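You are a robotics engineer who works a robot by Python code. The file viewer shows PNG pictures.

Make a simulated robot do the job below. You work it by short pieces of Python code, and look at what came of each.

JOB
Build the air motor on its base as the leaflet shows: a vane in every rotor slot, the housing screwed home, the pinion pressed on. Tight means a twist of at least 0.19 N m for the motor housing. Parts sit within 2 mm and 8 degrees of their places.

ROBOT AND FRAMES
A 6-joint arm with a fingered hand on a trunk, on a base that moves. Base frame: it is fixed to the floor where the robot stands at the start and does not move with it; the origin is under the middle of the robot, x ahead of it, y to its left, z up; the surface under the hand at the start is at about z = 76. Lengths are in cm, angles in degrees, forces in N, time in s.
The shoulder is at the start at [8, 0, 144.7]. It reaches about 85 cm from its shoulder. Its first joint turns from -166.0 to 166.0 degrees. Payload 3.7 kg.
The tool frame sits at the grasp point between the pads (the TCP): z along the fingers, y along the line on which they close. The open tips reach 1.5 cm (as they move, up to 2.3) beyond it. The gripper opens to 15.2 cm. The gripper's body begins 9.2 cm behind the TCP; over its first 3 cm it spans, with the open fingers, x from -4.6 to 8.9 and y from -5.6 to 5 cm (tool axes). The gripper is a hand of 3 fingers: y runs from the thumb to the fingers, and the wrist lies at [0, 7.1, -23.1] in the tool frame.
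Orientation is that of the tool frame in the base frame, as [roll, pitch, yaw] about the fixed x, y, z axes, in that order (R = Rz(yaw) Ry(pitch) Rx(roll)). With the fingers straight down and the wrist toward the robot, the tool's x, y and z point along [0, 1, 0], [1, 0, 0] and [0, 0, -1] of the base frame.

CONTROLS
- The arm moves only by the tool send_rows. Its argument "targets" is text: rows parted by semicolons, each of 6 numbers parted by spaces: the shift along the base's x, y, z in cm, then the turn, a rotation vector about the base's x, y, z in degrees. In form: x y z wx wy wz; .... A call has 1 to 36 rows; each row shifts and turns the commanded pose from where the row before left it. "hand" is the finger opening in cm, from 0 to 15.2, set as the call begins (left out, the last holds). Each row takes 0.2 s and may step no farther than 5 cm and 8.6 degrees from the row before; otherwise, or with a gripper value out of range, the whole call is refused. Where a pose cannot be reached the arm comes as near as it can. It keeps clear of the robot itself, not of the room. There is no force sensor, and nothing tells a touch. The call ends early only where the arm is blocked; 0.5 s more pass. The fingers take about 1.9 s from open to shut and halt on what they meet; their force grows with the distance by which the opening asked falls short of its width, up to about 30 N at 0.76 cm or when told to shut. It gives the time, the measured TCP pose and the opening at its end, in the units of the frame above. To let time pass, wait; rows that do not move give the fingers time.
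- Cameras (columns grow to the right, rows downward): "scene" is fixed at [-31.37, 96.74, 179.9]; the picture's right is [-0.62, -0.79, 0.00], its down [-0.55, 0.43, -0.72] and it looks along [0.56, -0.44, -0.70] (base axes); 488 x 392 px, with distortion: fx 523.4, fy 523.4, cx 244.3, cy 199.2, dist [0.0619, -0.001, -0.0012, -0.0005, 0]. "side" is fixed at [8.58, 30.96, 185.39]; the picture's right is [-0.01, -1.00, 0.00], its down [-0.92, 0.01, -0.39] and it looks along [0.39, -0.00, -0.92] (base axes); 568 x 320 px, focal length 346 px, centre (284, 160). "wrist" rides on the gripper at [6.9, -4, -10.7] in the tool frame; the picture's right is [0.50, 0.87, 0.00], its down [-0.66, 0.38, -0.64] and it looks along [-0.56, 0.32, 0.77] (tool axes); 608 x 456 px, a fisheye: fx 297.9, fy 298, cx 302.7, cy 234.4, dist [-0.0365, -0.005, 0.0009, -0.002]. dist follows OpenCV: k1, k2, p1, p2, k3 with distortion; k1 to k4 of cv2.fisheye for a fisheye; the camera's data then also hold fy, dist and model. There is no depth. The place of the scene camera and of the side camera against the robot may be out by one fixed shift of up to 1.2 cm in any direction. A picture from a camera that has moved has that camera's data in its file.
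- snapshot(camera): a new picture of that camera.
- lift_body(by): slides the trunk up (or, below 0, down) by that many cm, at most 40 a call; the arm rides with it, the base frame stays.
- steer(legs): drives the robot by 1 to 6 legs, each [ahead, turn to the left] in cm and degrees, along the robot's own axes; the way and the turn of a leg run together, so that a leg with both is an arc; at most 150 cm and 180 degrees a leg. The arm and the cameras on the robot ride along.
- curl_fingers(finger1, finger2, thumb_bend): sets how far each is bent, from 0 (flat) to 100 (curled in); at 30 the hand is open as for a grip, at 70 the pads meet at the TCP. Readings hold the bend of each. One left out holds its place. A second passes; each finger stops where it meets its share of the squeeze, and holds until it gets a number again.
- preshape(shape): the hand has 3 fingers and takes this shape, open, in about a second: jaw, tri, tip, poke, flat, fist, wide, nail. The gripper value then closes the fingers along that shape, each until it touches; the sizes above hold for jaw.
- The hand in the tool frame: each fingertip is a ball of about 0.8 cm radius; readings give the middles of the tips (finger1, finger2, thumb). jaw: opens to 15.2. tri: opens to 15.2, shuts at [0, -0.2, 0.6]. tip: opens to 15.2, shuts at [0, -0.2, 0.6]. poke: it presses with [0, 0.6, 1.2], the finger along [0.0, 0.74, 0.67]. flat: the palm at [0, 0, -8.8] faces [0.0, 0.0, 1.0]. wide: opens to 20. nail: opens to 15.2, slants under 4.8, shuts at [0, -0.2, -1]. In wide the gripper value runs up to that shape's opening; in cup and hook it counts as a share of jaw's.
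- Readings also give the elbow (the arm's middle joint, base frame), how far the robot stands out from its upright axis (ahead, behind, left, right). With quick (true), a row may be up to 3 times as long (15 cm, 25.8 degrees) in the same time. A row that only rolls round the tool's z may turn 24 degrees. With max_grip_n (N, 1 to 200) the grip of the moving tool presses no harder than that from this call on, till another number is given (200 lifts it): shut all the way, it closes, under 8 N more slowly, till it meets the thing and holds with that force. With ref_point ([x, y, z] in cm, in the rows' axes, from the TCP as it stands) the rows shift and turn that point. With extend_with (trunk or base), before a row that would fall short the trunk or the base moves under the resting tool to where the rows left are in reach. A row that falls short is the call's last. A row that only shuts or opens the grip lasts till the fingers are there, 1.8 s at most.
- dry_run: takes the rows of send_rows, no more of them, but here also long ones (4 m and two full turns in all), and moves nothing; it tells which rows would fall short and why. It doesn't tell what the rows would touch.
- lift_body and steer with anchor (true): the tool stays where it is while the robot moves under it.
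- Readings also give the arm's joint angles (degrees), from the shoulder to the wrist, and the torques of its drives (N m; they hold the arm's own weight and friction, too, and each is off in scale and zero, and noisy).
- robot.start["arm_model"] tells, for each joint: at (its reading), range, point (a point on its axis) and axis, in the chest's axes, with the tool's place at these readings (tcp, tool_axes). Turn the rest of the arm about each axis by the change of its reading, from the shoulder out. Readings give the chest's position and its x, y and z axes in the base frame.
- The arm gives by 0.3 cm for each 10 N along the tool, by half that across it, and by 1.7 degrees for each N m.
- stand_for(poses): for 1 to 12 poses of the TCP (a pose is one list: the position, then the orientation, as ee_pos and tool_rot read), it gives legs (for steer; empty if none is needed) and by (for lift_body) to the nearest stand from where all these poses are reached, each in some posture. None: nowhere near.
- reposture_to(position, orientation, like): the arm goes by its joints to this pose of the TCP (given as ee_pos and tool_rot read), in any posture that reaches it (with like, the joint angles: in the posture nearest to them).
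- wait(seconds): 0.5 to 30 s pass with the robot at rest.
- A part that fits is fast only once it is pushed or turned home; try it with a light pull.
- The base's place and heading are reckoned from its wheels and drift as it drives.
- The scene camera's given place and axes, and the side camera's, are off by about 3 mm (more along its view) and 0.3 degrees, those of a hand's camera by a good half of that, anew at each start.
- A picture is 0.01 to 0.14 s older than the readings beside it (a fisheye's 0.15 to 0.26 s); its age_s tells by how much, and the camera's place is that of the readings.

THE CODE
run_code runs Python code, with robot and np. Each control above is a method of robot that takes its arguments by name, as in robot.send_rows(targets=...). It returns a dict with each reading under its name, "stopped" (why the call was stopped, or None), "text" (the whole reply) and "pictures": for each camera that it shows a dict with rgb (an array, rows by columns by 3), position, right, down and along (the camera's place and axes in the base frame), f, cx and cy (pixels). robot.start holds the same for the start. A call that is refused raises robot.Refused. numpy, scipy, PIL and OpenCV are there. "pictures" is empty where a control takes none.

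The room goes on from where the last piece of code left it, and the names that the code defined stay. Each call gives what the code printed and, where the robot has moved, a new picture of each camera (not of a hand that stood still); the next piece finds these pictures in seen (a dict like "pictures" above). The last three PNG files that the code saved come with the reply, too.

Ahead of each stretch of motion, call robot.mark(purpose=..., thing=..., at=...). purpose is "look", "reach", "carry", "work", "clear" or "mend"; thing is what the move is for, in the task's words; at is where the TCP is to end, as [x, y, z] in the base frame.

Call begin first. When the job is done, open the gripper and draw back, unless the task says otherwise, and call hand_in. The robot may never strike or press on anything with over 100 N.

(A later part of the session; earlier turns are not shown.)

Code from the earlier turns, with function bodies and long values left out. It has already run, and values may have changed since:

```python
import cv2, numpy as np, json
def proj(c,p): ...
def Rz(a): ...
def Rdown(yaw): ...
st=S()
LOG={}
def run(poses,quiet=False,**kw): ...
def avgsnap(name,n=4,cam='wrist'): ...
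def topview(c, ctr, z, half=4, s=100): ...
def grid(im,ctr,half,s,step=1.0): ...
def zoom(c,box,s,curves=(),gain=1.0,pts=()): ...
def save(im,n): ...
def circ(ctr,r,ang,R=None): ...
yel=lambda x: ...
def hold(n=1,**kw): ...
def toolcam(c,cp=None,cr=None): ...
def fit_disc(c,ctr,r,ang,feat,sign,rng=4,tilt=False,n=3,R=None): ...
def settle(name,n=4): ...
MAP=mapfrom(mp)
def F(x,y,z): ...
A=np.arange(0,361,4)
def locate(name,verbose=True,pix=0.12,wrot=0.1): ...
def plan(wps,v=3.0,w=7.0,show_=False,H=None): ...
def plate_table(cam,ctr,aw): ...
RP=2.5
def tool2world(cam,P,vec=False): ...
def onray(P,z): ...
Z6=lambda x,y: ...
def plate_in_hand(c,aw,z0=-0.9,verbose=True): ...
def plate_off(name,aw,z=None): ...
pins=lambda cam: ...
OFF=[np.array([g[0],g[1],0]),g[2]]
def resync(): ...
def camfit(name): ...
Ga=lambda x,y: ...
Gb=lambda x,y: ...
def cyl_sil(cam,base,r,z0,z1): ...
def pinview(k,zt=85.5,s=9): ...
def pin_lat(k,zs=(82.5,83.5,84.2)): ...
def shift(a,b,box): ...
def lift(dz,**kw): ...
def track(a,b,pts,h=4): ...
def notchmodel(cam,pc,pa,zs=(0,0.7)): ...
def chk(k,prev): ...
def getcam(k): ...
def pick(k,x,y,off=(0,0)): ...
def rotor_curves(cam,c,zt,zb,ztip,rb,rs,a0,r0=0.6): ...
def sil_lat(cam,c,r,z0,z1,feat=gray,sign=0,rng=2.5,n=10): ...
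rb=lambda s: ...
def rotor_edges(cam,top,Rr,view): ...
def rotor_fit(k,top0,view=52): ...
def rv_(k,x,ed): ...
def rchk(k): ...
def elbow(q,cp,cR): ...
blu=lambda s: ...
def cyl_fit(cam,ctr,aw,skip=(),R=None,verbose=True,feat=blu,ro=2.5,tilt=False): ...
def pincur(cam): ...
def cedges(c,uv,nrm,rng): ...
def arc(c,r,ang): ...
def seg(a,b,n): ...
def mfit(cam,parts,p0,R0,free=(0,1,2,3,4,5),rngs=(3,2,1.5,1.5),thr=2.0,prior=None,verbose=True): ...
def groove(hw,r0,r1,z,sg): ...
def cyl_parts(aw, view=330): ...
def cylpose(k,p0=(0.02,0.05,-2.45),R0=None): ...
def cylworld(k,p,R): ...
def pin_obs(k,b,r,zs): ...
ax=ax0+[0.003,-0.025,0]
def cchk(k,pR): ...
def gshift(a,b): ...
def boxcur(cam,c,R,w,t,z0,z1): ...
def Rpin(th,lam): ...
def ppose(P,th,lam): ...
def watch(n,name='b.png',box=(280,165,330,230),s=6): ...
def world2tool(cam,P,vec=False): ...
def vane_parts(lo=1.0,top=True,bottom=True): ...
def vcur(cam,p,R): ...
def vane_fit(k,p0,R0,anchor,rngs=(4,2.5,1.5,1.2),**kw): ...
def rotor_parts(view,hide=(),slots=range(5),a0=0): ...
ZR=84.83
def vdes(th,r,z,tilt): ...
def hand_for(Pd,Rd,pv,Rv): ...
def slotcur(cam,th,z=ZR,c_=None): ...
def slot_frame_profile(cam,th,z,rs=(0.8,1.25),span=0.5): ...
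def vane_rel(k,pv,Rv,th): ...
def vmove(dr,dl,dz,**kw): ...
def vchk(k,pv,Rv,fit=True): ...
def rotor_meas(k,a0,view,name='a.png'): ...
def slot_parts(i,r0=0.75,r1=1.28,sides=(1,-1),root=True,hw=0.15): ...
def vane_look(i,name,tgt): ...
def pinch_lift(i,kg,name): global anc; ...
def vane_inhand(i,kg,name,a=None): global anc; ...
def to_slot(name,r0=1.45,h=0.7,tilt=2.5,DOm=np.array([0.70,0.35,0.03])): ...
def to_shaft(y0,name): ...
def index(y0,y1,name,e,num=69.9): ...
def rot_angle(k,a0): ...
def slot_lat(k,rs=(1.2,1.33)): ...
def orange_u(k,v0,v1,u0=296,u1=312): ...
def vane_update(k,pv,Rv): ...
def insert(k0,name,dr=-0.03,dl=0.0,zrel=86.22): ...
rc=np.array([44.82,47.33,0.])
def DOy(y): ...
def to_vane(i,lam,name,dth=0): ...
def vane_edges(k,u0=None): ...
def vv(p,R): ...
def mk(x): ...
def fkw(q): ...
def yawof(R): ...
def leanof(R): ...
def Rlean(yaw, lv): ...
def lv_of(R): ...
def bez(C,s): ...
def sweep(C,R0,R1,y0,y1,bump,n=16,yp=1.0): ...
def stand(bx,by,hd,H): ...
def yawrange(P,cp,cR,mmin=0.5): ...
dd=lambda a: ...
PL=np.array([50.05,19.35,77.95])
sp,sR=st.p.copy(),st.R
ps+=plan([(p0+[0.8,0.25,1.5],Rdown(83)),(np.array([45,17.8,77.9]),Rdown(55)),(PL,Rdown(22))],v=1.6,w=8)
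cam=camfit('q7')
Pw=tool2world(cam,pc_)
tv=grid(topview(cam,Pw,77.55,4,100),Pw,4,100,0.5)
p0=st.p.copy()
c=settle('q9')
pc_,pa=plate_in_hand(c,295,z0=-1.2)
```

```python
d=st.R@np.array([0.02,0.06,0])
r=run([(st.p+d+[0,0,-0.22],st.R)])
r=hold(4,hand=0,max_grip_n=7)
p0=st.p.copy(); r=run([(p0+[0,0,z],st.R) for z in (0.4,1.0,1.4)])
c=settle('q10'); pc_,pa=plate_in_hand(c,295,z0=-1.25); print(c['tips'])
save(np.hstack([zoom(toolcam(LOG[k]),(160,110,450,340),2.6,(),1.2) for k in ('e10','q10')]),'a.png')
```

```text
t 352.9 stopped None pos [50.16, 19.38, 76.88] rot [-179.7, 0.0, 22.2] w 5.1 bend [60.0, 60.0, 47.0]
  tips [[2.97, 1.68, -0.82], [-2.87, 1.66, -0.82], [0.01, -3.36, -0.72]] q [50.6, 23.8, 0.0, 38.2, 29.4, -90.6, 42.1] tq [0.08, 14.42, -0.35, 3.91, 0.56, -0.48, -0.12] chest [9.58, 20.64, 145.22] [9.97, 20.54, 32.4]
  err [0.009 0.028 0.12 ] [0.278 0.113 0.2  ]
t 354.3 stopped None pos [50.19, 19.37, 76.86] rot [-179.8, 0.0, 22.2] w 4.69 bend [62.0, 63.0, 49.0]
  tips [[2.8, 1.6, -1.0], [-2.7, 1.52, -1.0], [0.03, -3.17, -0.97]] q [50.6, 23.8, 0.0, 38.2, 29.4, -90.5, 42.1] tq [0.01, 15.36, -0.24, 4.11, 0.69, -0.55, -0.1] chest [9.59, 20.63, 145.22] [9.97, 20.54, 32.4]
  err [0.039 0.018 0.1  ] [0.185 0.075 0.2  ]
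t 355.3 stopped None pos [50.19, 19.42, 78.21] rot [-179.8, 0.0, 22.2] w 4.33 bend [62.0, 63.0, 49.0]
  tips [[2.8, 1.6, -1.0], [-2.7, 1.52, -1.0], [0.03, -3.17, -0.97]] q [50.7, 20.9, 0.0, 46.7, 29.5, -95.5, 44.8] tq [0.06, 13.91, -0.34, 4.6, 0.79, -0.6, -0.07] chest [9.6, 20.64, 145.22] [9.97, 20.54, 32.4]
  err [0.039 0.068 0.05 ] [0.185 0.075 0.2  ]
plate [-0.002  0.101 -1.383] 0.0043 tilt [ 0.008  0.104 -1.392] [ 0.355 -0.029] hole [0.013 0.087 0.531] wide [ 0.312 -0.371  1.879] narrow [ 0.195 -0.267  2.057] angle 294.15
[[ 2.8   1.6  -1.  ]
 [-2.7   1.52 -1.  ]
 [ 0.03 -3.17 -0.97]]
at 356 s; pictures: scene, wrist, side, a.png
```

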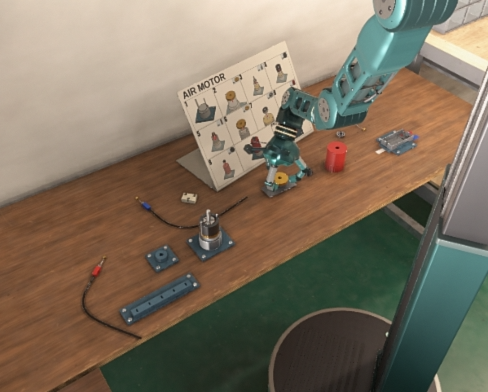

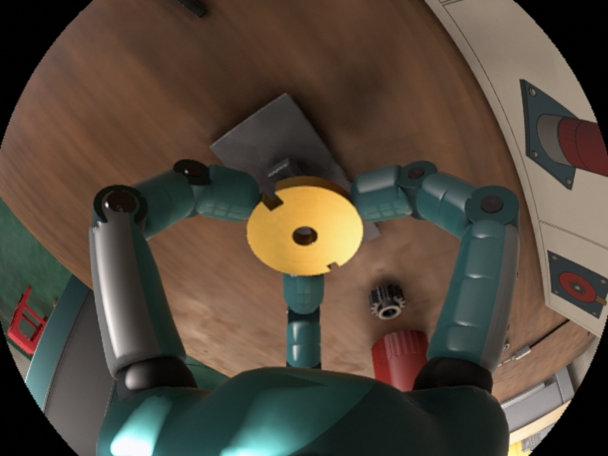

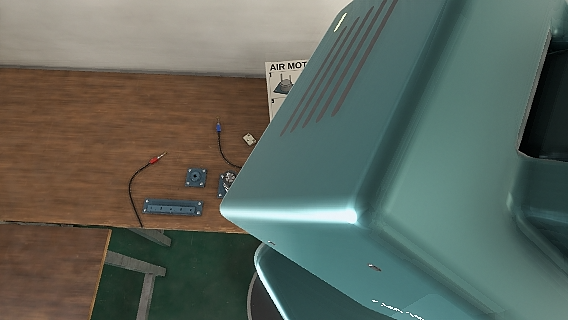

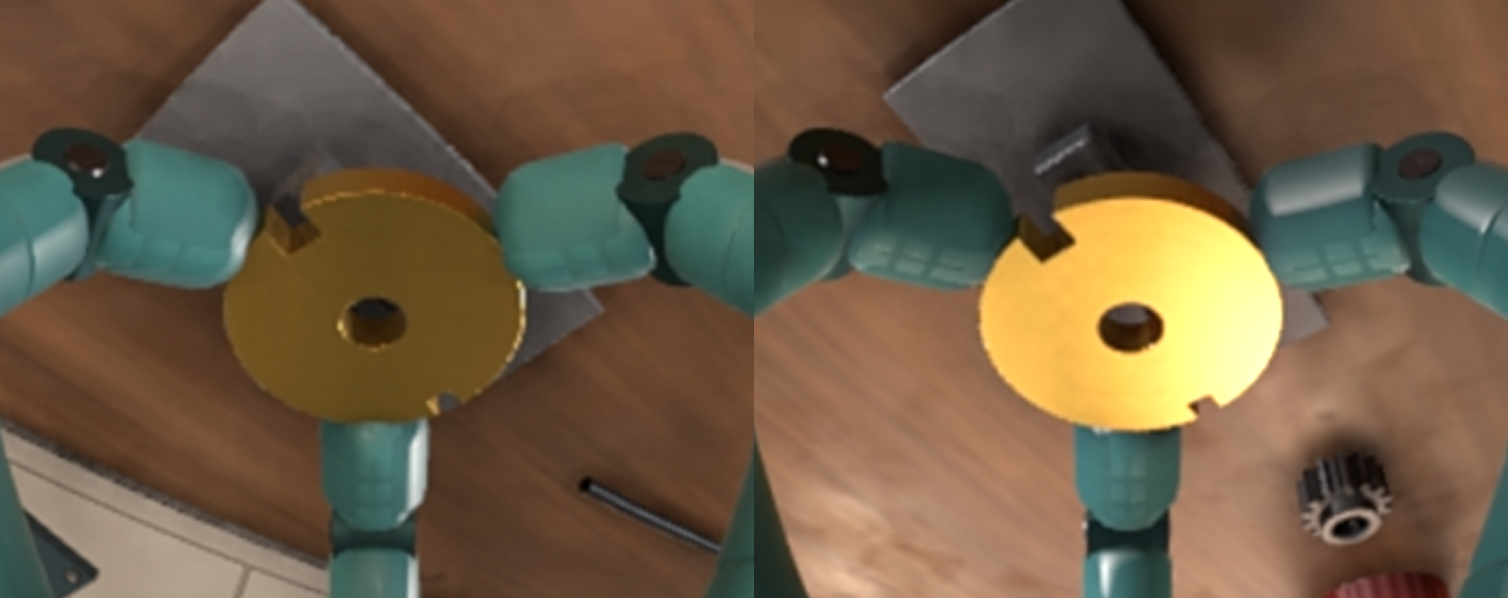

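```python
robot.mark(purpose='carry',thing='second end plate',at=[44.8,47.3,84.2])
Rm=Rdown(86.8+pa-360); PM=rc+[0.05,0.08,88.25]-Rm@np.array([pc_[0],pc_[1],0])
p0=st.p.copy()
wps=[(bez([p0,p0+[-0.5,2,5],PM+[0.5,-14,2.2],PM+[0,0,0.8]],s),Rm) for s in np.linspace(0,1,9)[1:]]
ps=plan(wps,v=3.0,show_=True)
ps+=[(PM+[0,0,0.3],Rm),(PM,Rm)]
r=run(ps)
c=settle('q11'); off,da=plate_off('q11',294)
cam=LOG['q11']['cam']
save(zoom(cam,(230,90,380,290),5,[proj(cam,circ(rc+[0,0,ZR],1.39,A)),proj(cam,circ(F(0,2.2,85.5),0.3,A)),proj(cam,circ(rc+[0,0,ZR],0.49,A))]+[proj(cam,circ(p_,0.42,A)) for p_ in MAP.values()],1.4),'a.png')
```

```text
rows 12 min margin 7.7 at 4 max joint step 12.0 last q [  5.076   8.473   0.     89.389  39.737 -91.991  99.871]
[49.949 20.047 79.286] 21 [ 49.897  18.739   0.     52.602  30.311 -97.918  48.061] 17.1
[49.386 21.938 81.486] 21 [  47.409   14.322    0.      64.553   32.232 -102.889   54.499] 12.1
[48.734 24.202 83.287] 21 [  44.17    11.049    0.      73.298   34.154 -105.715   60.358] 9.3
[48.072 26.661 84.811] 21 [  40.407    8.52     0.      80.099   36.012 -107.051   66.121] 7.9
[47.423 29.246 86.125] 21 [  36.205    6.603    0.      85.472   37.667 -107.297   71.81 ] 7.7
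[46.825 31.97  87.158] 21 [  31.553    5.306    0.      89.361   38.987 -106.448   77.296] 8.6
[46.286 34.772 87.979] 21 [  26.616    4.608    0.      92.01    39.911 -104.83    82.522] 10.2
[45.789 37.623 88.658] 21 [  21.529    4.462    0.      93.663   40.442 -102.725   87.491] 12.3
[45.416 40.556 88.987] 21 [ 16.38    5.006   0.     93.702  40.538 -99.859  91.826] 15.1
[45.109 43.501 89.158] 21 [ 11.388   6.101   0.     92.697  40.334 -96.726  95.679] 18.3
[44.906 46.467 89.078] 21 [  6.662   7.787   0.     90.351  39.911 -93.209  98.84 ] 21.8
[44.835 47.505 89.05 ] 21 [  5.076   8.473   0.     89.389  39.737 -91.991  99.871] 23.0
t 358.9 stopped None pos [45.0, 47.6, 88.33] rot [-179.9, 0.0, 21.2] w 4.39 bend [62.0, 63.0, 49.0]
  tips [[2.8, 1.6, -1.0], [-2.66, 1.54, -0.9], [0.03, -3.17, -0.97]] q [5.0, 8.6, 0.0, 88.0, 39.8, -91.1, 98.9] tq [0.4, 11.21, -0.29, 5.55, 1.02, 0.15, -0.17] chest [9.6, 20.68, 145.22] [9.97, 20.54, 32.4]
  err [0.165 0.095 0.08 ] [0.093 0.036 0.246]
q11 n 5 rms 0.15 d [-0.211 -0.329 -0.077 -0.04   0.061 -0.09 ] fit [44.883 47.319 88.323] fit-cmd [ 0.048 -0.186  0.073] sd [0.021 0.023 0.019]
plate [ 0.513 -0.207 -1.797] 0.023 tilt [ 0.32  -0.086 -1.507] [-2.159 -2.588] hole [ 0.333 -0.087  0.507] wide [ 0.244 -0.454  1.923] narrow [ 0.336 -0.131  2.137] angle 293.97
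  world off [ 0.481  0.378 90.12 ] angle off 0.42 if centred [ 0.143 -0.043 89.467]
at 359 s; pictures: scene, wrist, side, a.png
```

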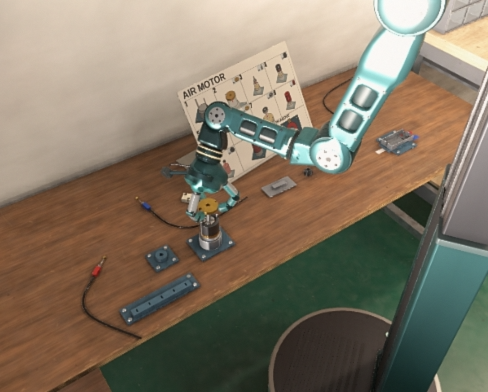

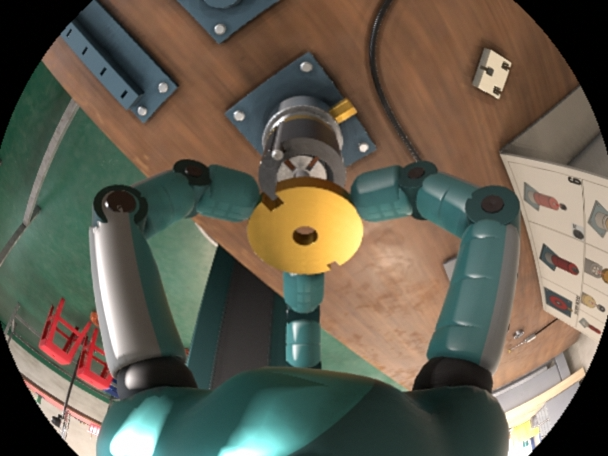

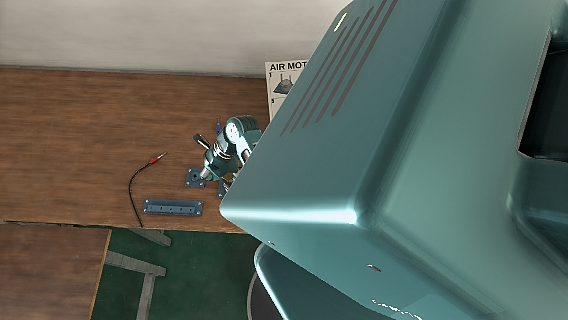

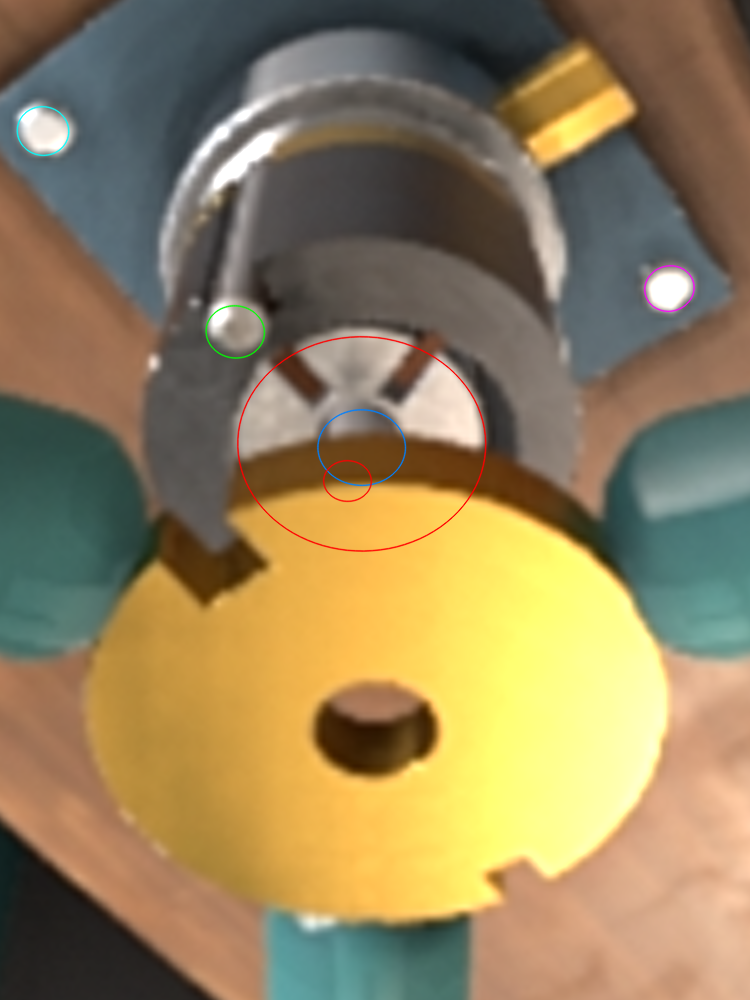

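```python
OFF[0]=OFF[0]+np.array([-0.2,-0.32,-0.06])
c=avgsnap('q11',10); cam=locate('q11'); print(c['obs'].keys())
pc_,pa=plate_in_hand(c,294,z0=-1.35)
print('plate world',tool2world(cam,pc_)-rc)
view=51.
ang=[a for a in np.arange(-70,71,4) if min(abs((a+view-17.3-k*72+180)%360-180) for k in range(5))>12]
pr,Rr,e,Wm=mfit(cam,[arc([0,0,0],1.39,np.array(ang))],rc+[0,0,ZR],Rz(view),free=(0,1),rngs=(2.5,1.5,1.2)); print('rotor',Rz(-view)@(pr-rc))
pr2,Rr,e2,Wm=mfit(cam,[arc([0,0,0],2.5,np.r_[np.arange(-75,10,4),np.arange(55,80,4)])],ax+[0,0,ZR],Rz(view),free=(0,1),rngs=(2.5,1.5,1.2)); print('cyl',Rz(-view)@(pr2-ax))
print(rc,ax)
save(zoom(cam,(240,100,370,200),9,[proj(cam,circ(rc+[0,0,ZR],1.39,A)),proj(cam,circ(F(0,2.2,85.5),0.3,A)),proj(cam,circ(rc+[0,0,ZR],0.49,A)),proj(cam,circ(ax+[0,0,ZR],2.5,A))],1.5,pts=[e,e2]),'a.png')
```

```text
q11 n 6 rms 0.18 d [-0.019 -0.044 -0.011  0.062  0.035 -0.168] fit [44.876 47.284 88.329] fit-cmd [ 0.04  -0.221  0.079] sd [0.02  0.022 0.02 ]
dict_keys(['bFL', 'bFR', 'bNL', 'rNR', 'kFR', 'kNR'])
plate [-0.097  0.186 -1.222] 0.0114 tilt [-0.005  0.114 -1.353] [0.528 1.526] hole [-0.087  0.16   0.536] wide [ 0.335 -0.369  1.911] narrow [ 0.23  -0.257  2.052] angle 293.61
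plate world [ 0.033 -0.257 89.551]
mfit n 24 / 24 med 0.091 p [44.851 47.387 84.83 ] rot [0. 0. 0.] sd [0.006 0.008]
rotor [ 0.064  0.012 84.83 ]
mfit n 29 / 29 med 0.216 p [44.837 47.331 84.83 ] rot [0. 0. 0.] sd [0.007 0.011]
cyl [ 0.029 -0.016 84.83 ]
[44.82 47.33  0.  ] [44.807 47.319  0.   ]
at 359 s; pictures: a.png
```

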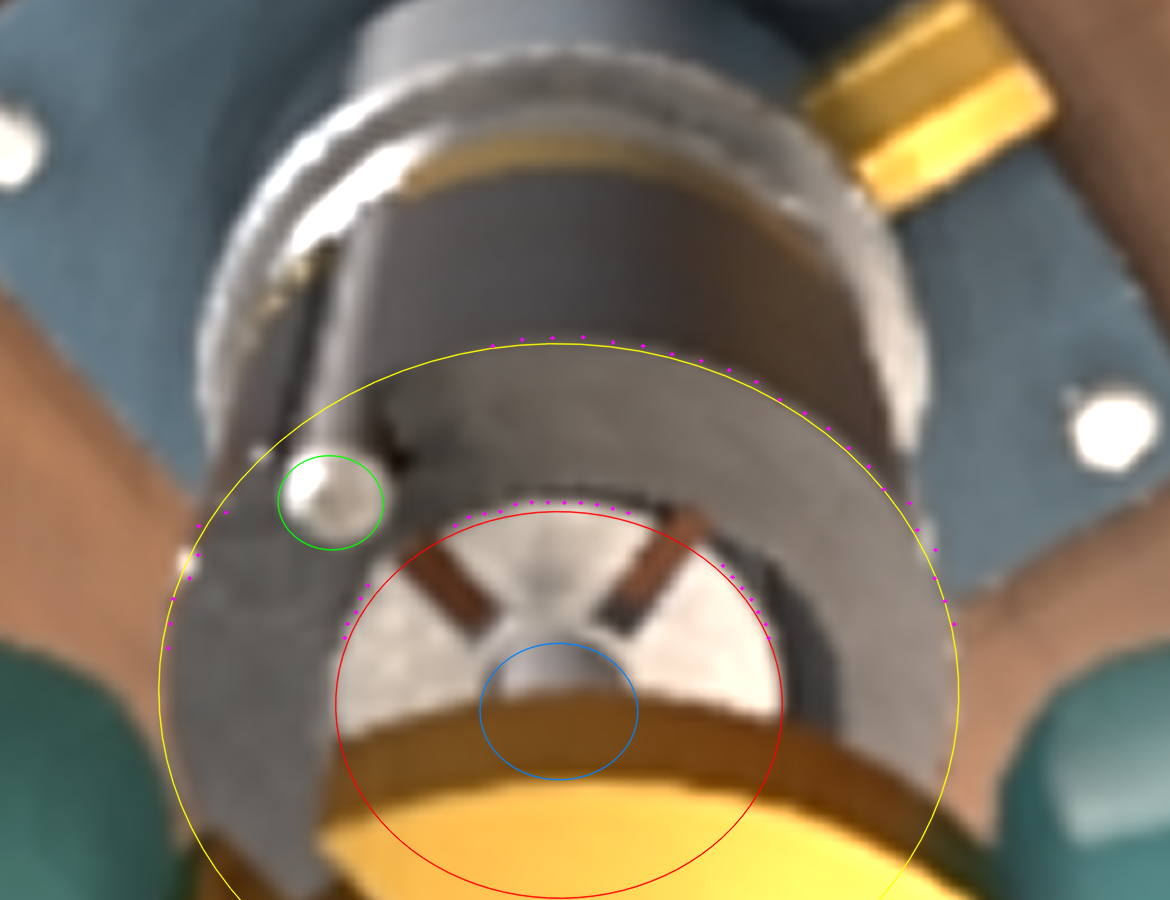

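```python
def plate_tilt(c,aw,z0=-1.35):
    t=toolcam(c); ang=np.arange(0,360,2.); dd=lambda a:np.abs((ang-a+180)%360-180)
    ang=ang[(dd(aw)>13)&(dd(aw+180)>10)&(dd(30)>24)&(dd(270)>26)&(dd(150)>14)]
    ctr,ab,res_,n=fit_disc(t,[0,0,z0],RP,ang,yel,-1,rng=5); c2,ab,res2,n=fit_disc(t,ctr,RP,ang,yel,-1,tilt=True,n=4)
    return c2,ab,res2,ctr
for k in ('h1','h2','h3','h4','h5','h6','h7','h8','h9','q11'):
    c2,ab,res2,c1=plate_tilt(LOG[k],295,-1.3); cam_=LOG[k].get('cam')
    if cam_ is None: continue
    print(k,'tool',c2,ab,round(res2,4),'off(view)',Rz(-51)@(tool2world(cam_,c2)-ax),'flat',Rz(-51)@(tool2world(cam_,c1)-ax))
```

```text
h1 tool [-0.019  0.084 -1.243] [ 0.39  -0.362] 0.0034 off(view) [-0.14  -0.291 86.982] flat [-0.129 -0.28  86.994]
h2 tool [-0.031  0.093 -1.226] [ 0.538 -0.215] 0.0052 off(view) [ 0.017  0.072 86.695] flat [ 0.019  0.085 86.697]
h3 tool [-0.027  0.088 -1.227] [0.785 0.064] 0.0052 off(view) [-0.062  0.04  86.379] flat [-0.084  0.054 86.351]
h4 tool [-0.018  0.063 -1.263] [1.365 0.353] 0.0053 off(view) [ 0.053  0.005 86.308] flat [ 0.007  0.028 86.246]
h5 tool [-0.04   0.06  -1.269] [1.025 0.55 ] 0.0064 off(view) [ 0.02   0.043 86.13 ] flat [-0.036  0.054 86.062]
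h6 tool [-0.041  0.105 -1.395] [3.657 1.199] 0.0044 off(view) [-0.073 -0.056 85.968] flat [-0.17   0.019 85.82 ]
h7 tool [-0.023  0.102 -1.285] [1.504 0.177] 0.0055 off(view) [-0.121  0.031 85.733] flat [-0.161  0.054 85.68 ]
h8 tool [-0.061  0.123 -1.263] [1.118 0.246] 0.0053 off(view) [-0.111  0.065 85.443] flat [-0.147  0.083 85.398]
h9 tool [-0.031  0.13  -1.308] [2.171 0.12 ] 0.0044 off(view) [-0.138  0.028 81.932] flat [-0.199  0.068 81.846]
q11 tool [-0.005  0.113 -1.353] [0.511 1.531] 0.0042 off(view) [-0.046 -0.173 89.682] flat [-0.164 -0.19  89.549]
at 359 s; pictures: none, as the robot has not moved
```

```python
def pchk(k,prev=None):
    c=settle(k); cam=locate(k); c2,ab,res2,c1=plate_tilt(c,294,-1.35); o=Rz(-51)@(tool2world(cam,c2)-ax)
    _,pa=plate_in_hand(c,294,z0=-1.35,verbose=False); dn=tool2world(cam,Rz(pa)@[1,0,0],True); da=np.degrees(np.arctan2(dn[1],dn[0]))-86.77
    print(k,'tool',c2,ab,round(res2,4),'off(view)',o,'angle off',round(da,2),'shift',None if prev is None else shift(prev,k,(286,222,324,250)))
    save(np.hstack([zoom(toolcam(c),(240,130,370,290),5,(),1.2),zoom(cam,(285,215,325,255),20,[proj(cam,circ(rc+[0,0,88.17],0.36,A))],1.5)]),'a.png'); return o
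def vm(a,b,dz,step=0.35,**kw):
    d=Rz(51)@[a,b,0]+[0,0,dz]; n=max(1,int(np.ceil(np.linalg.norm(d)/step)))
    return run([(st.p+d*(i+1)/n,st.R) for i in range(n)],**kw)
r=vm(-0.04,0.17,-0.55)
o=pchk('q12','q11')
```

```text
t 360.3 stopped None pos [44.67, 47.79, 87.79] rot [-179.9, 0.0, 21.2] w 4.4 bend [62.0, 63.0, 49.0]
  tips [[2.8, 1.6, -1.0], [-2.71, 1.47, -1.01], [0.03, -3.17, -0.97]] q [4.8, 8.3, 0.0, 86.9, 39.8, -89.8, 98.2] tq [-0.57, 11.04, -0.35, 5.06, 1.02, 0.21, -0.19] chest [9.58, 20.66, 145.22] [9.97, 20.54, 32.4]
  err [-0.008  0.209  0.09 ] [0.093 0.036 0.246]
q12 n 6 rms 0.15 d [ 0.099 -0.143 -0.033  0.034  0.038 -0.101] fit [44.644 47.37  87.596] fit-cmd [-0.034 -0.211 -0.104] sd [0.019 0.019 0.019]
q12 tool [-0.01   0.126 -1.337] [0.459 0.5  ] 0.0052 off(view) [-0.135  0.052 88.933] angle off 0.57 shift [ 0.15 -0.11]
at 361 s; pictures: scene, wrist, side, a.png
```

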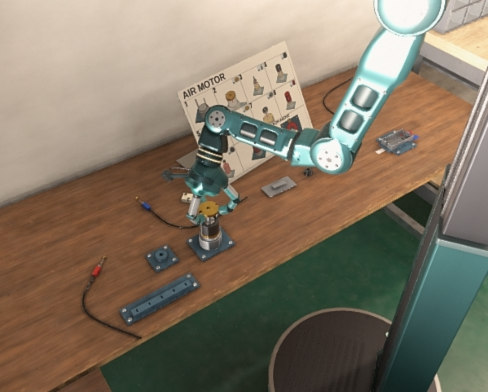

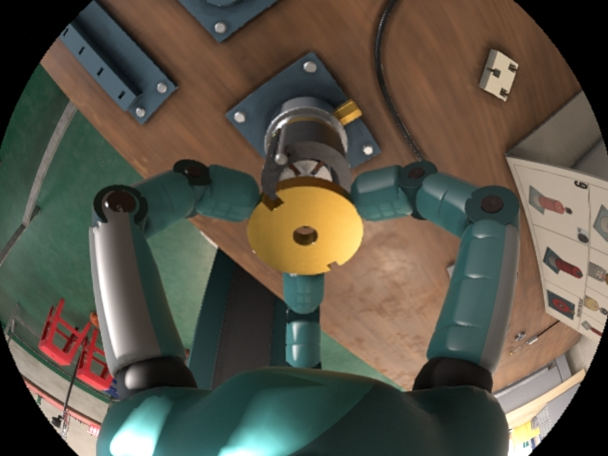

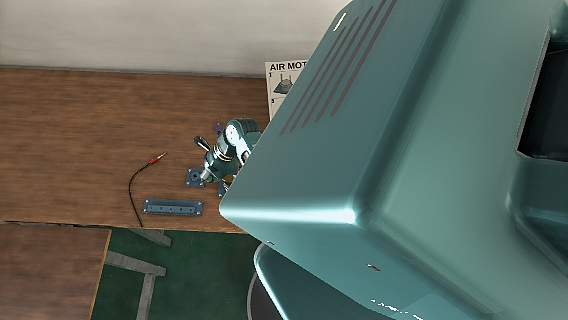

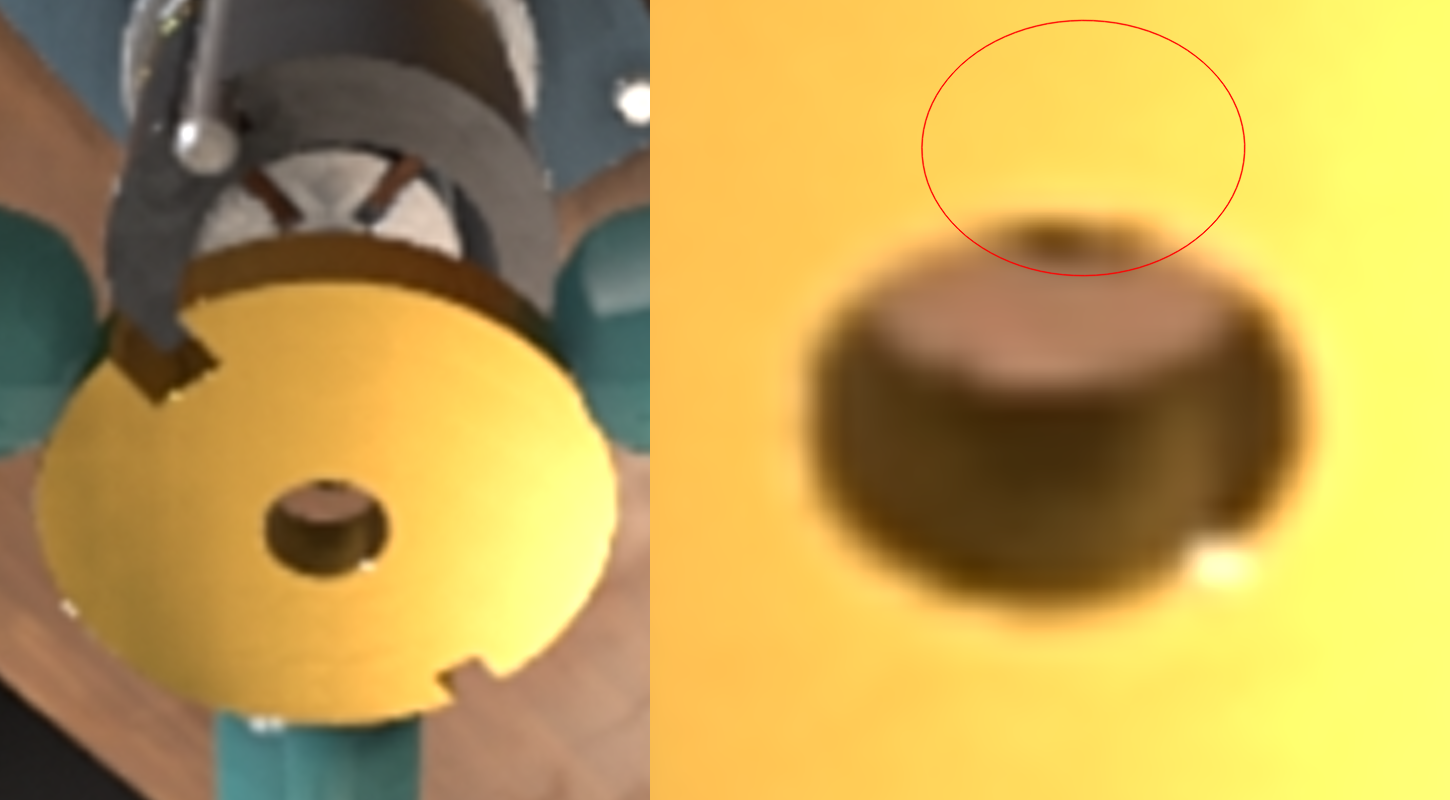

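```python
r=vm(0.03,0.0,-0.55,step=0.28)
o=pchk('q13','q12')
```

```text
t 361.7 stopped None pos [44.71, 47.84, 87.21] rot [-179.9, 0.0, 21.2] w 4.38 bend [62.0, 63.0, 49.0]
  tips [[2.8, 1.6, -1.0], [-2.71, 1.47, -1.01], [0.03, -3.17, -0.97]] q [4.7, 8.4, 0.0, 85.5, 39.8, -88.8, 97.3] tq [0.03, 11.23, -0.34, 5.51, 1.03, 0.05, -0.08] chest [9.6, 20.66, 145.22] [9.97, 20.54, 32.4]
  err [0.013 0.235 0.06 ] [0.093 0.036 0.246]
q13 n 6 rms 0.22 d [ 0.088 -0.108 -0.089  0.036 -0.027 -0.079] fit [44.639 47.37  87.039] fit-cmd [-0.058 -0.235 -0.111] sd [0.018 0.019 0.019]
q13 tool [-0.004  0.124 -1.344] [0.687 0.471] 0.0039 off(view) [-0.133  0.055 88.382] angle off 0.62 shift [0.07 0.58]
at 362 s; pictures: scene, wrist, side, a.png
```

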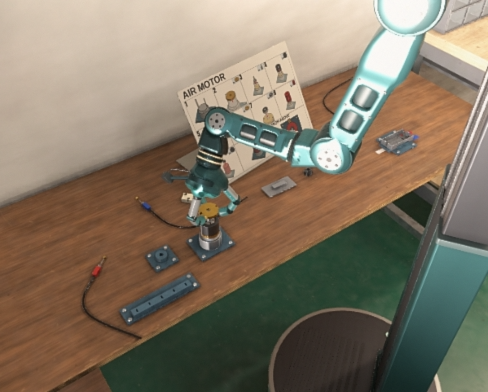

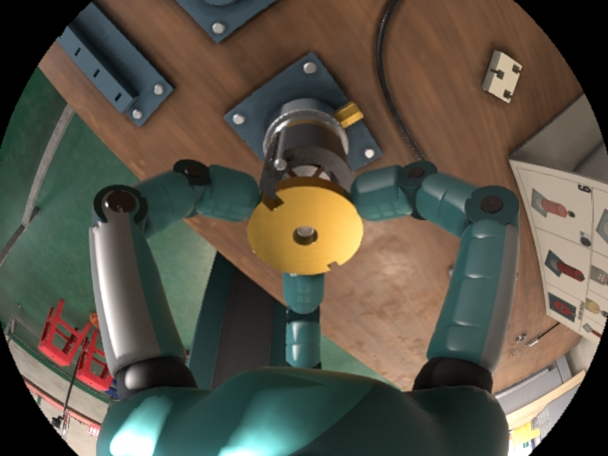

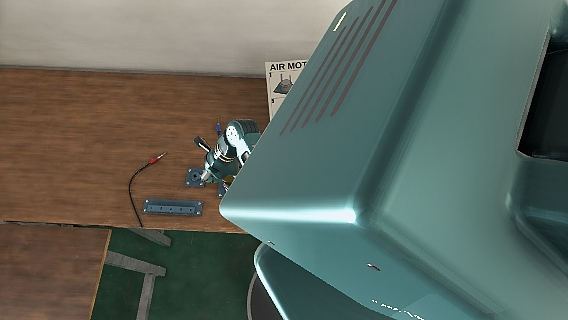

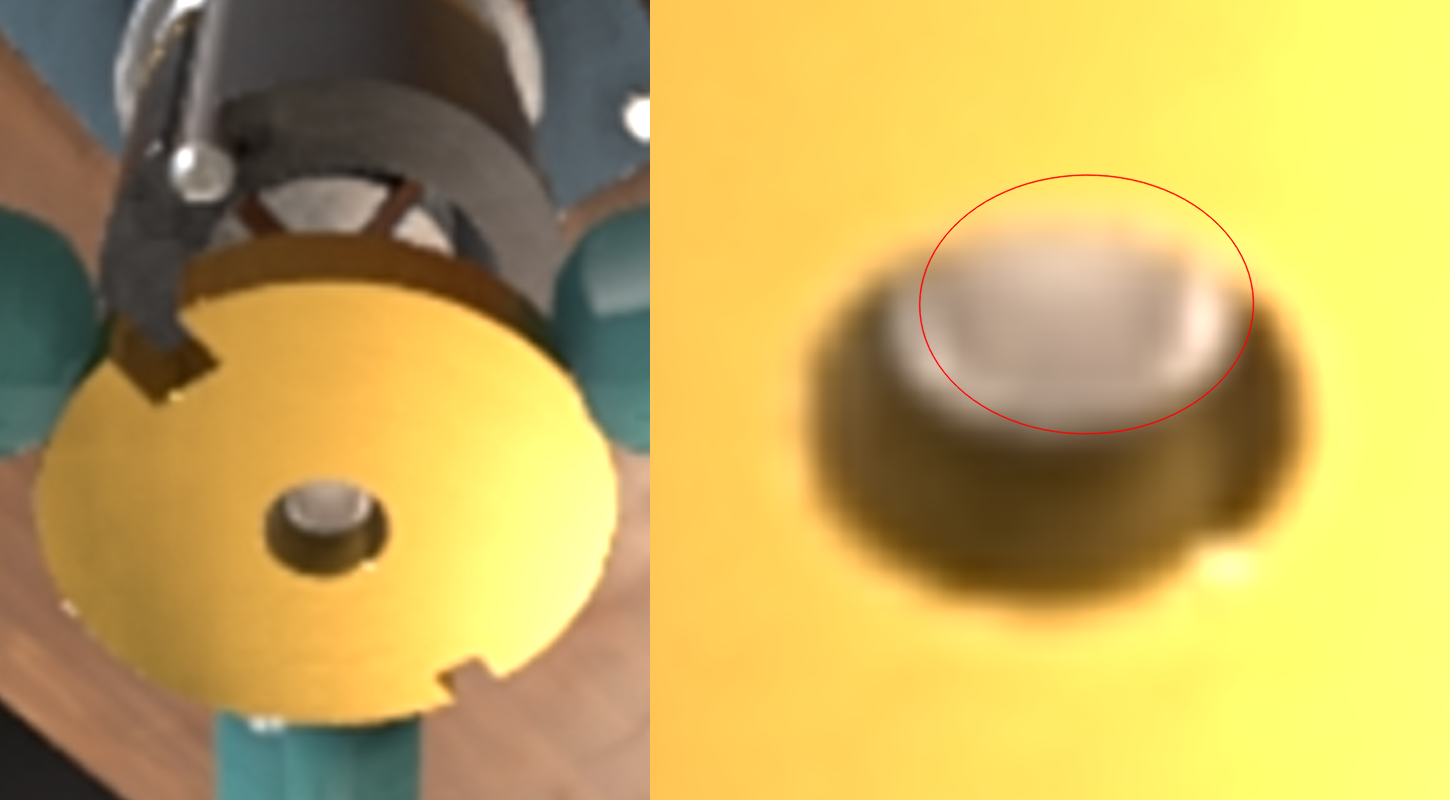

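```python
p0=st.p.copy(); R0_=st.R
r=run([(p0+Rz(51)@[0.02*s,-0.01*s,-2.0*s],Rz(-0.5*s)@R0_) for s in (0.15,0.35,0.55,0.75,0.9,1.0)])
o=pchk('q14','q13')
cam=LOG['q14']['cam']; t=toolcam(LOG['q14'])
save(zoom(cam,(256,165,296,220),18,[proj(cam,circ(F(0,2.2,85.5),0.3,A))],1.8),'b.png')
```

```text
t 363.9 stopped None pos [44.72, 47.76, 85.2] rot [-179.9, -0.1, 20.7] w 4.4 bend [62.0, 63.0, 49.0]
  tips [[2.8, 1.6, -1.0], [-2.71, 1.47, -1.01], [0.03, -3.17, -0.97]] q [4.8, 8.8, 0.0, 81.0, 39.9, -85.4, 95.0] tq [0.31, 11.44, -0.37, 5.22, 0.96, 0.15, -0.14] chest [9.59, 20.66, 145.22] [9.97, 20.54, 32.4]
  err [0.003 0.146 0.05 ] [ 0.129 -0.058  0.246]
q14 n 6 rms 0.17 d [ 0.033 -0.141  0.047  0.096 -0.043 -0.03 ] fit [44.715 47.385 85.161] fit-cmd [-0.002 -0.229  0.011] sd [0.015 0.016 0.016]
q14 tool [-0.013  0.126 -1.353] [0.496 0.094] 0.004 off(view) [-0.087  0.008 86.513] angle off 0.01 shift [ 0.25 -4.86]
at 364 s; pictures: scene, wrist, side, a.png, b.png
```

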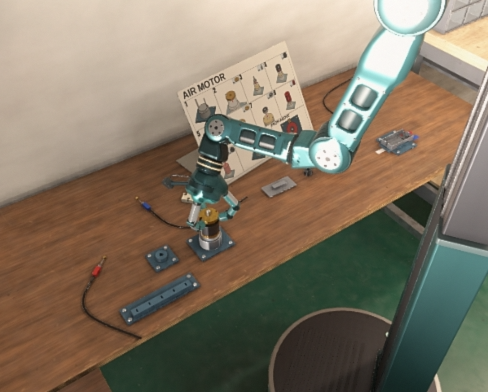

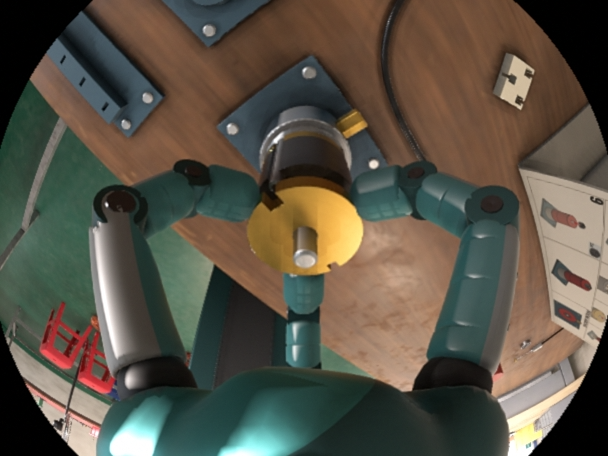

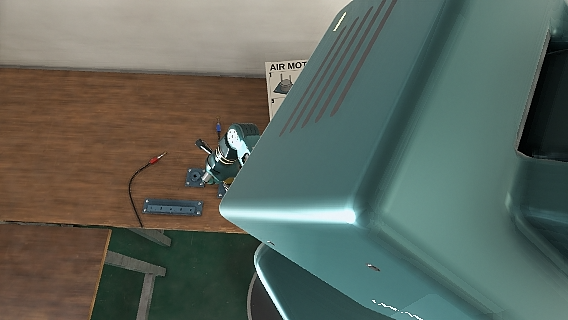

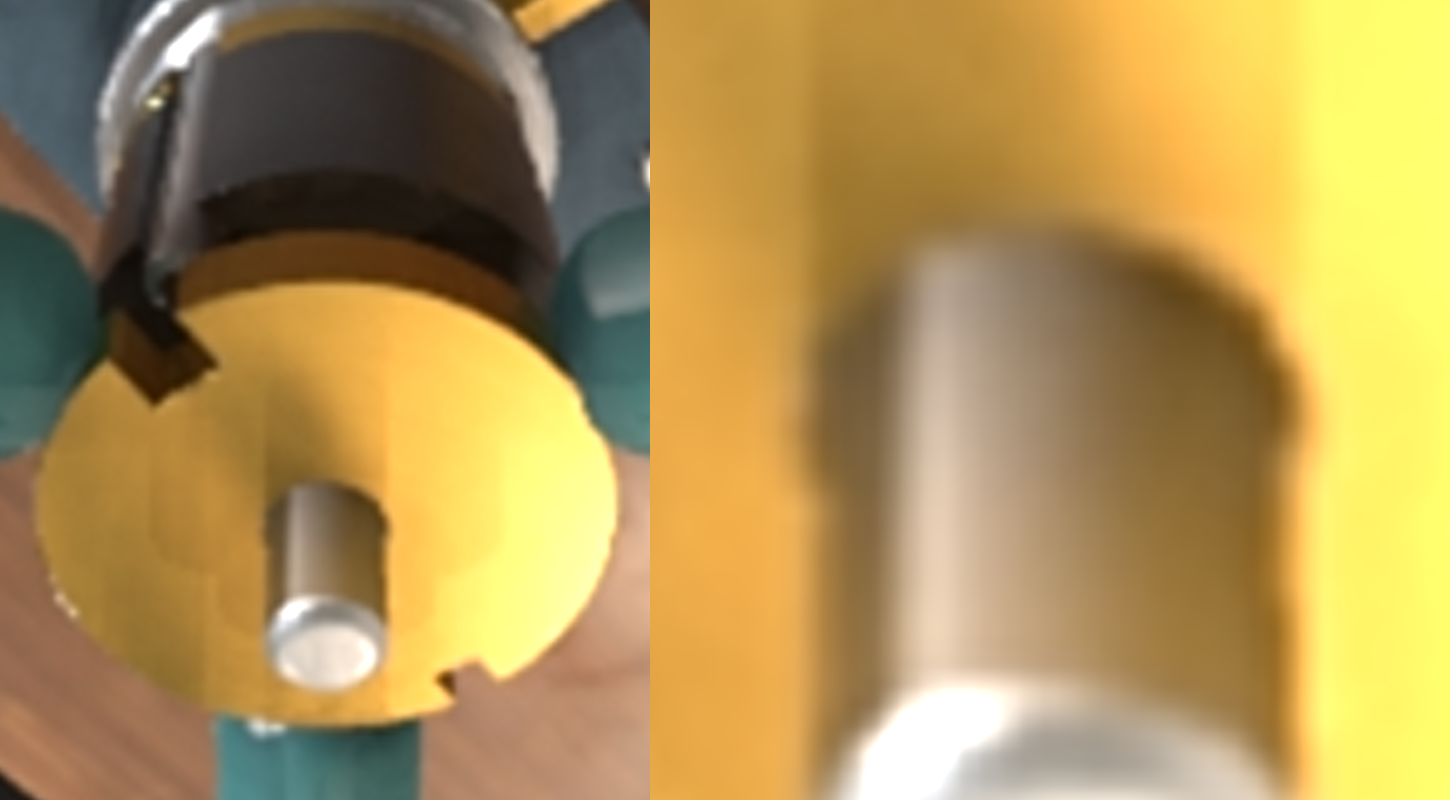

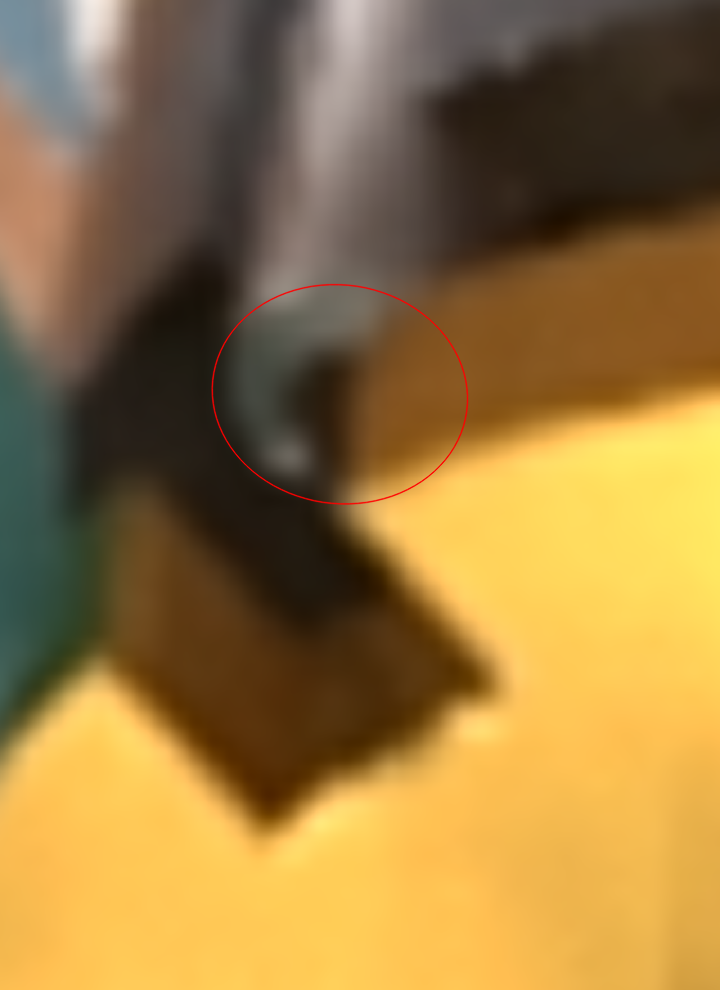

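```python
r=vm(0.0,0.0,-0.75,step=0.26)
o=pchk('q15')
cam=LOG['q15']['cam']
save(zoom(cam,(256,165,296,220),18,[proj(cam,circ(F(0,2.2,85.5),0.3,A))],1.8),'b.png')
```

```text
t 365.6 stopped None pos [44.71, 47.71, 84.52] rot [-179.9, 0.0, 20.7] w 4.45 bend [62.0, 63.0, 49.0]
  tips [[2.8, 1.6, -1.0], [-2.71, 1.47, -1.01], [0.0, -3.07, -0.98]] q [4.8, 9.0, 0.0, 79.0, 40.0, -84.1, 93.9] tq [0.08, 11.6, -0.29, 5.46, 1.06, 0.08, -0.15] chest [9.6, 20.67, 145.21] [9.97, 20.54, 32.4]
  err [-0.007  0.096  0.12 ] [0.094 0.035 0.246]
q15 n 5 rms 0.17 d [ 0.035 -0.044 -0.025 -0.079 -0.243 -0.145] fit [44.675 47.379 84.495] fit-cmd [-0.043 -0.235  0.095] sd [0.02  0.016 0.027]
q15 tool [-0.007  0.117 -1.378] [0.733 0.338] 0.0037 off(view) [-0.105  0.048 85.874] angle off -0.01 shift None
at 366 s; pictures: scene, wrist, side, a.png, b.png
```

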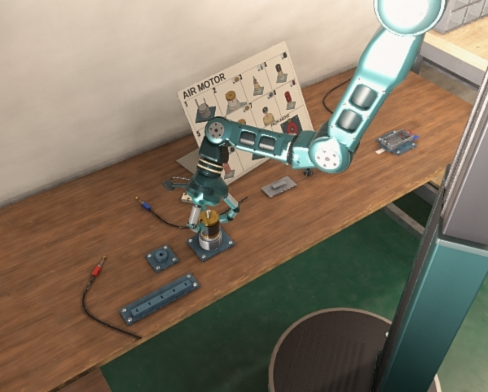

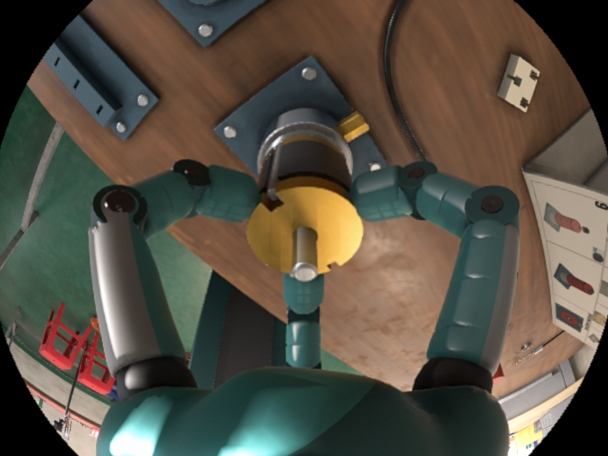

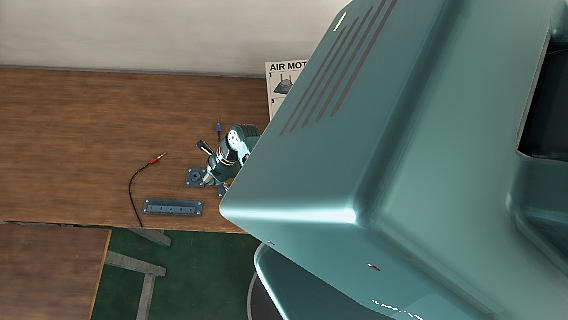

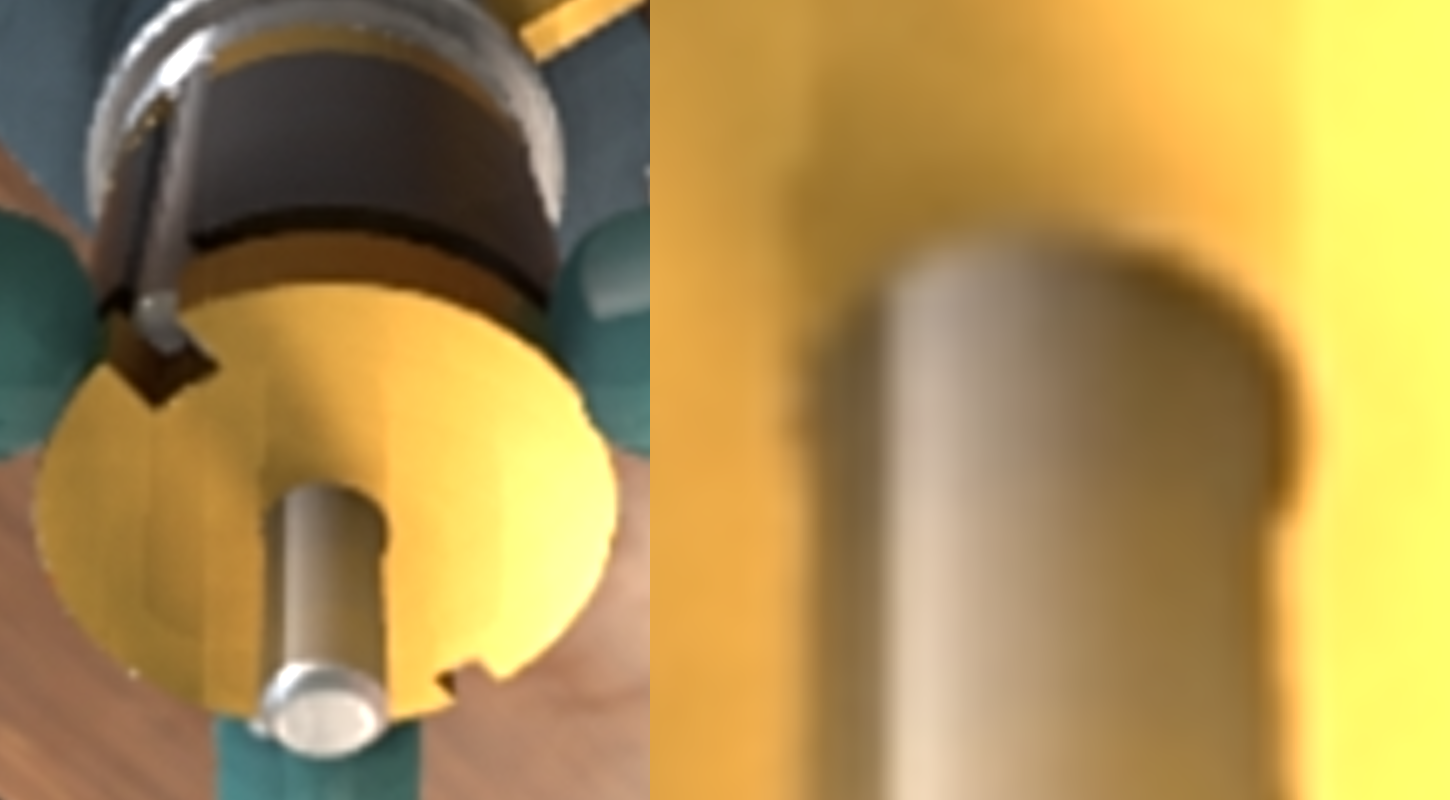

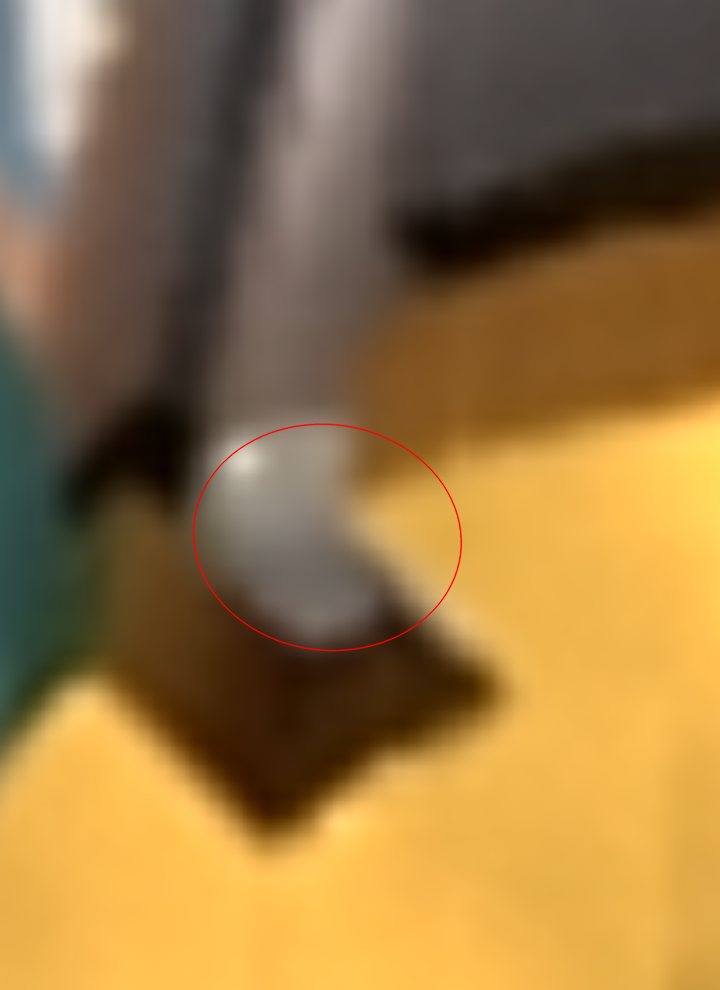

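```python
r=vm(0.0,-0.01,-0.45,step=0.23)
o=pchk('q16')
```

```text
t 367.0 stopped None pos [44.74, 47.73, 84.1] rot [-179.9, -0.1, 20.7] w 4.51 bend [63.0, 63.0, 49.0]
  tips [[2.8, 1.6, -1.0], [-2.71, 1.47, -1.01], [0.0, -3.07, -0.98]] q [4.8, 9.2, 0.0, 77.9, 40.1, -83.4, 93.3] tq [-0.06, 10.66, -0.32, 5.02, 0.8, 0.05, -0.07] chest [9.57, 20.64, 145.22] [9.97, 20.54, 32.4]
  err [0.015 0.122 0.15 ] [ 0.129 -0.058  0.246]
q16 n 5 rms 0.14 d [ 0.001 -0.081 -0.036 -0.079 -0.05  -0.234] fit [44.685 47.382 84.085] fit-cmd [-0.04  -0.225  0.135] sd [0.013 0.015 0.025]
q16 tool [-0.006  0.113 -1.406] [0.017 0.461] 0.0038 off(view) [-0.091  0.043 85.491] angle off -0.46 shift None
at 367 s; pictures: scene, wrist, side, a.png
```

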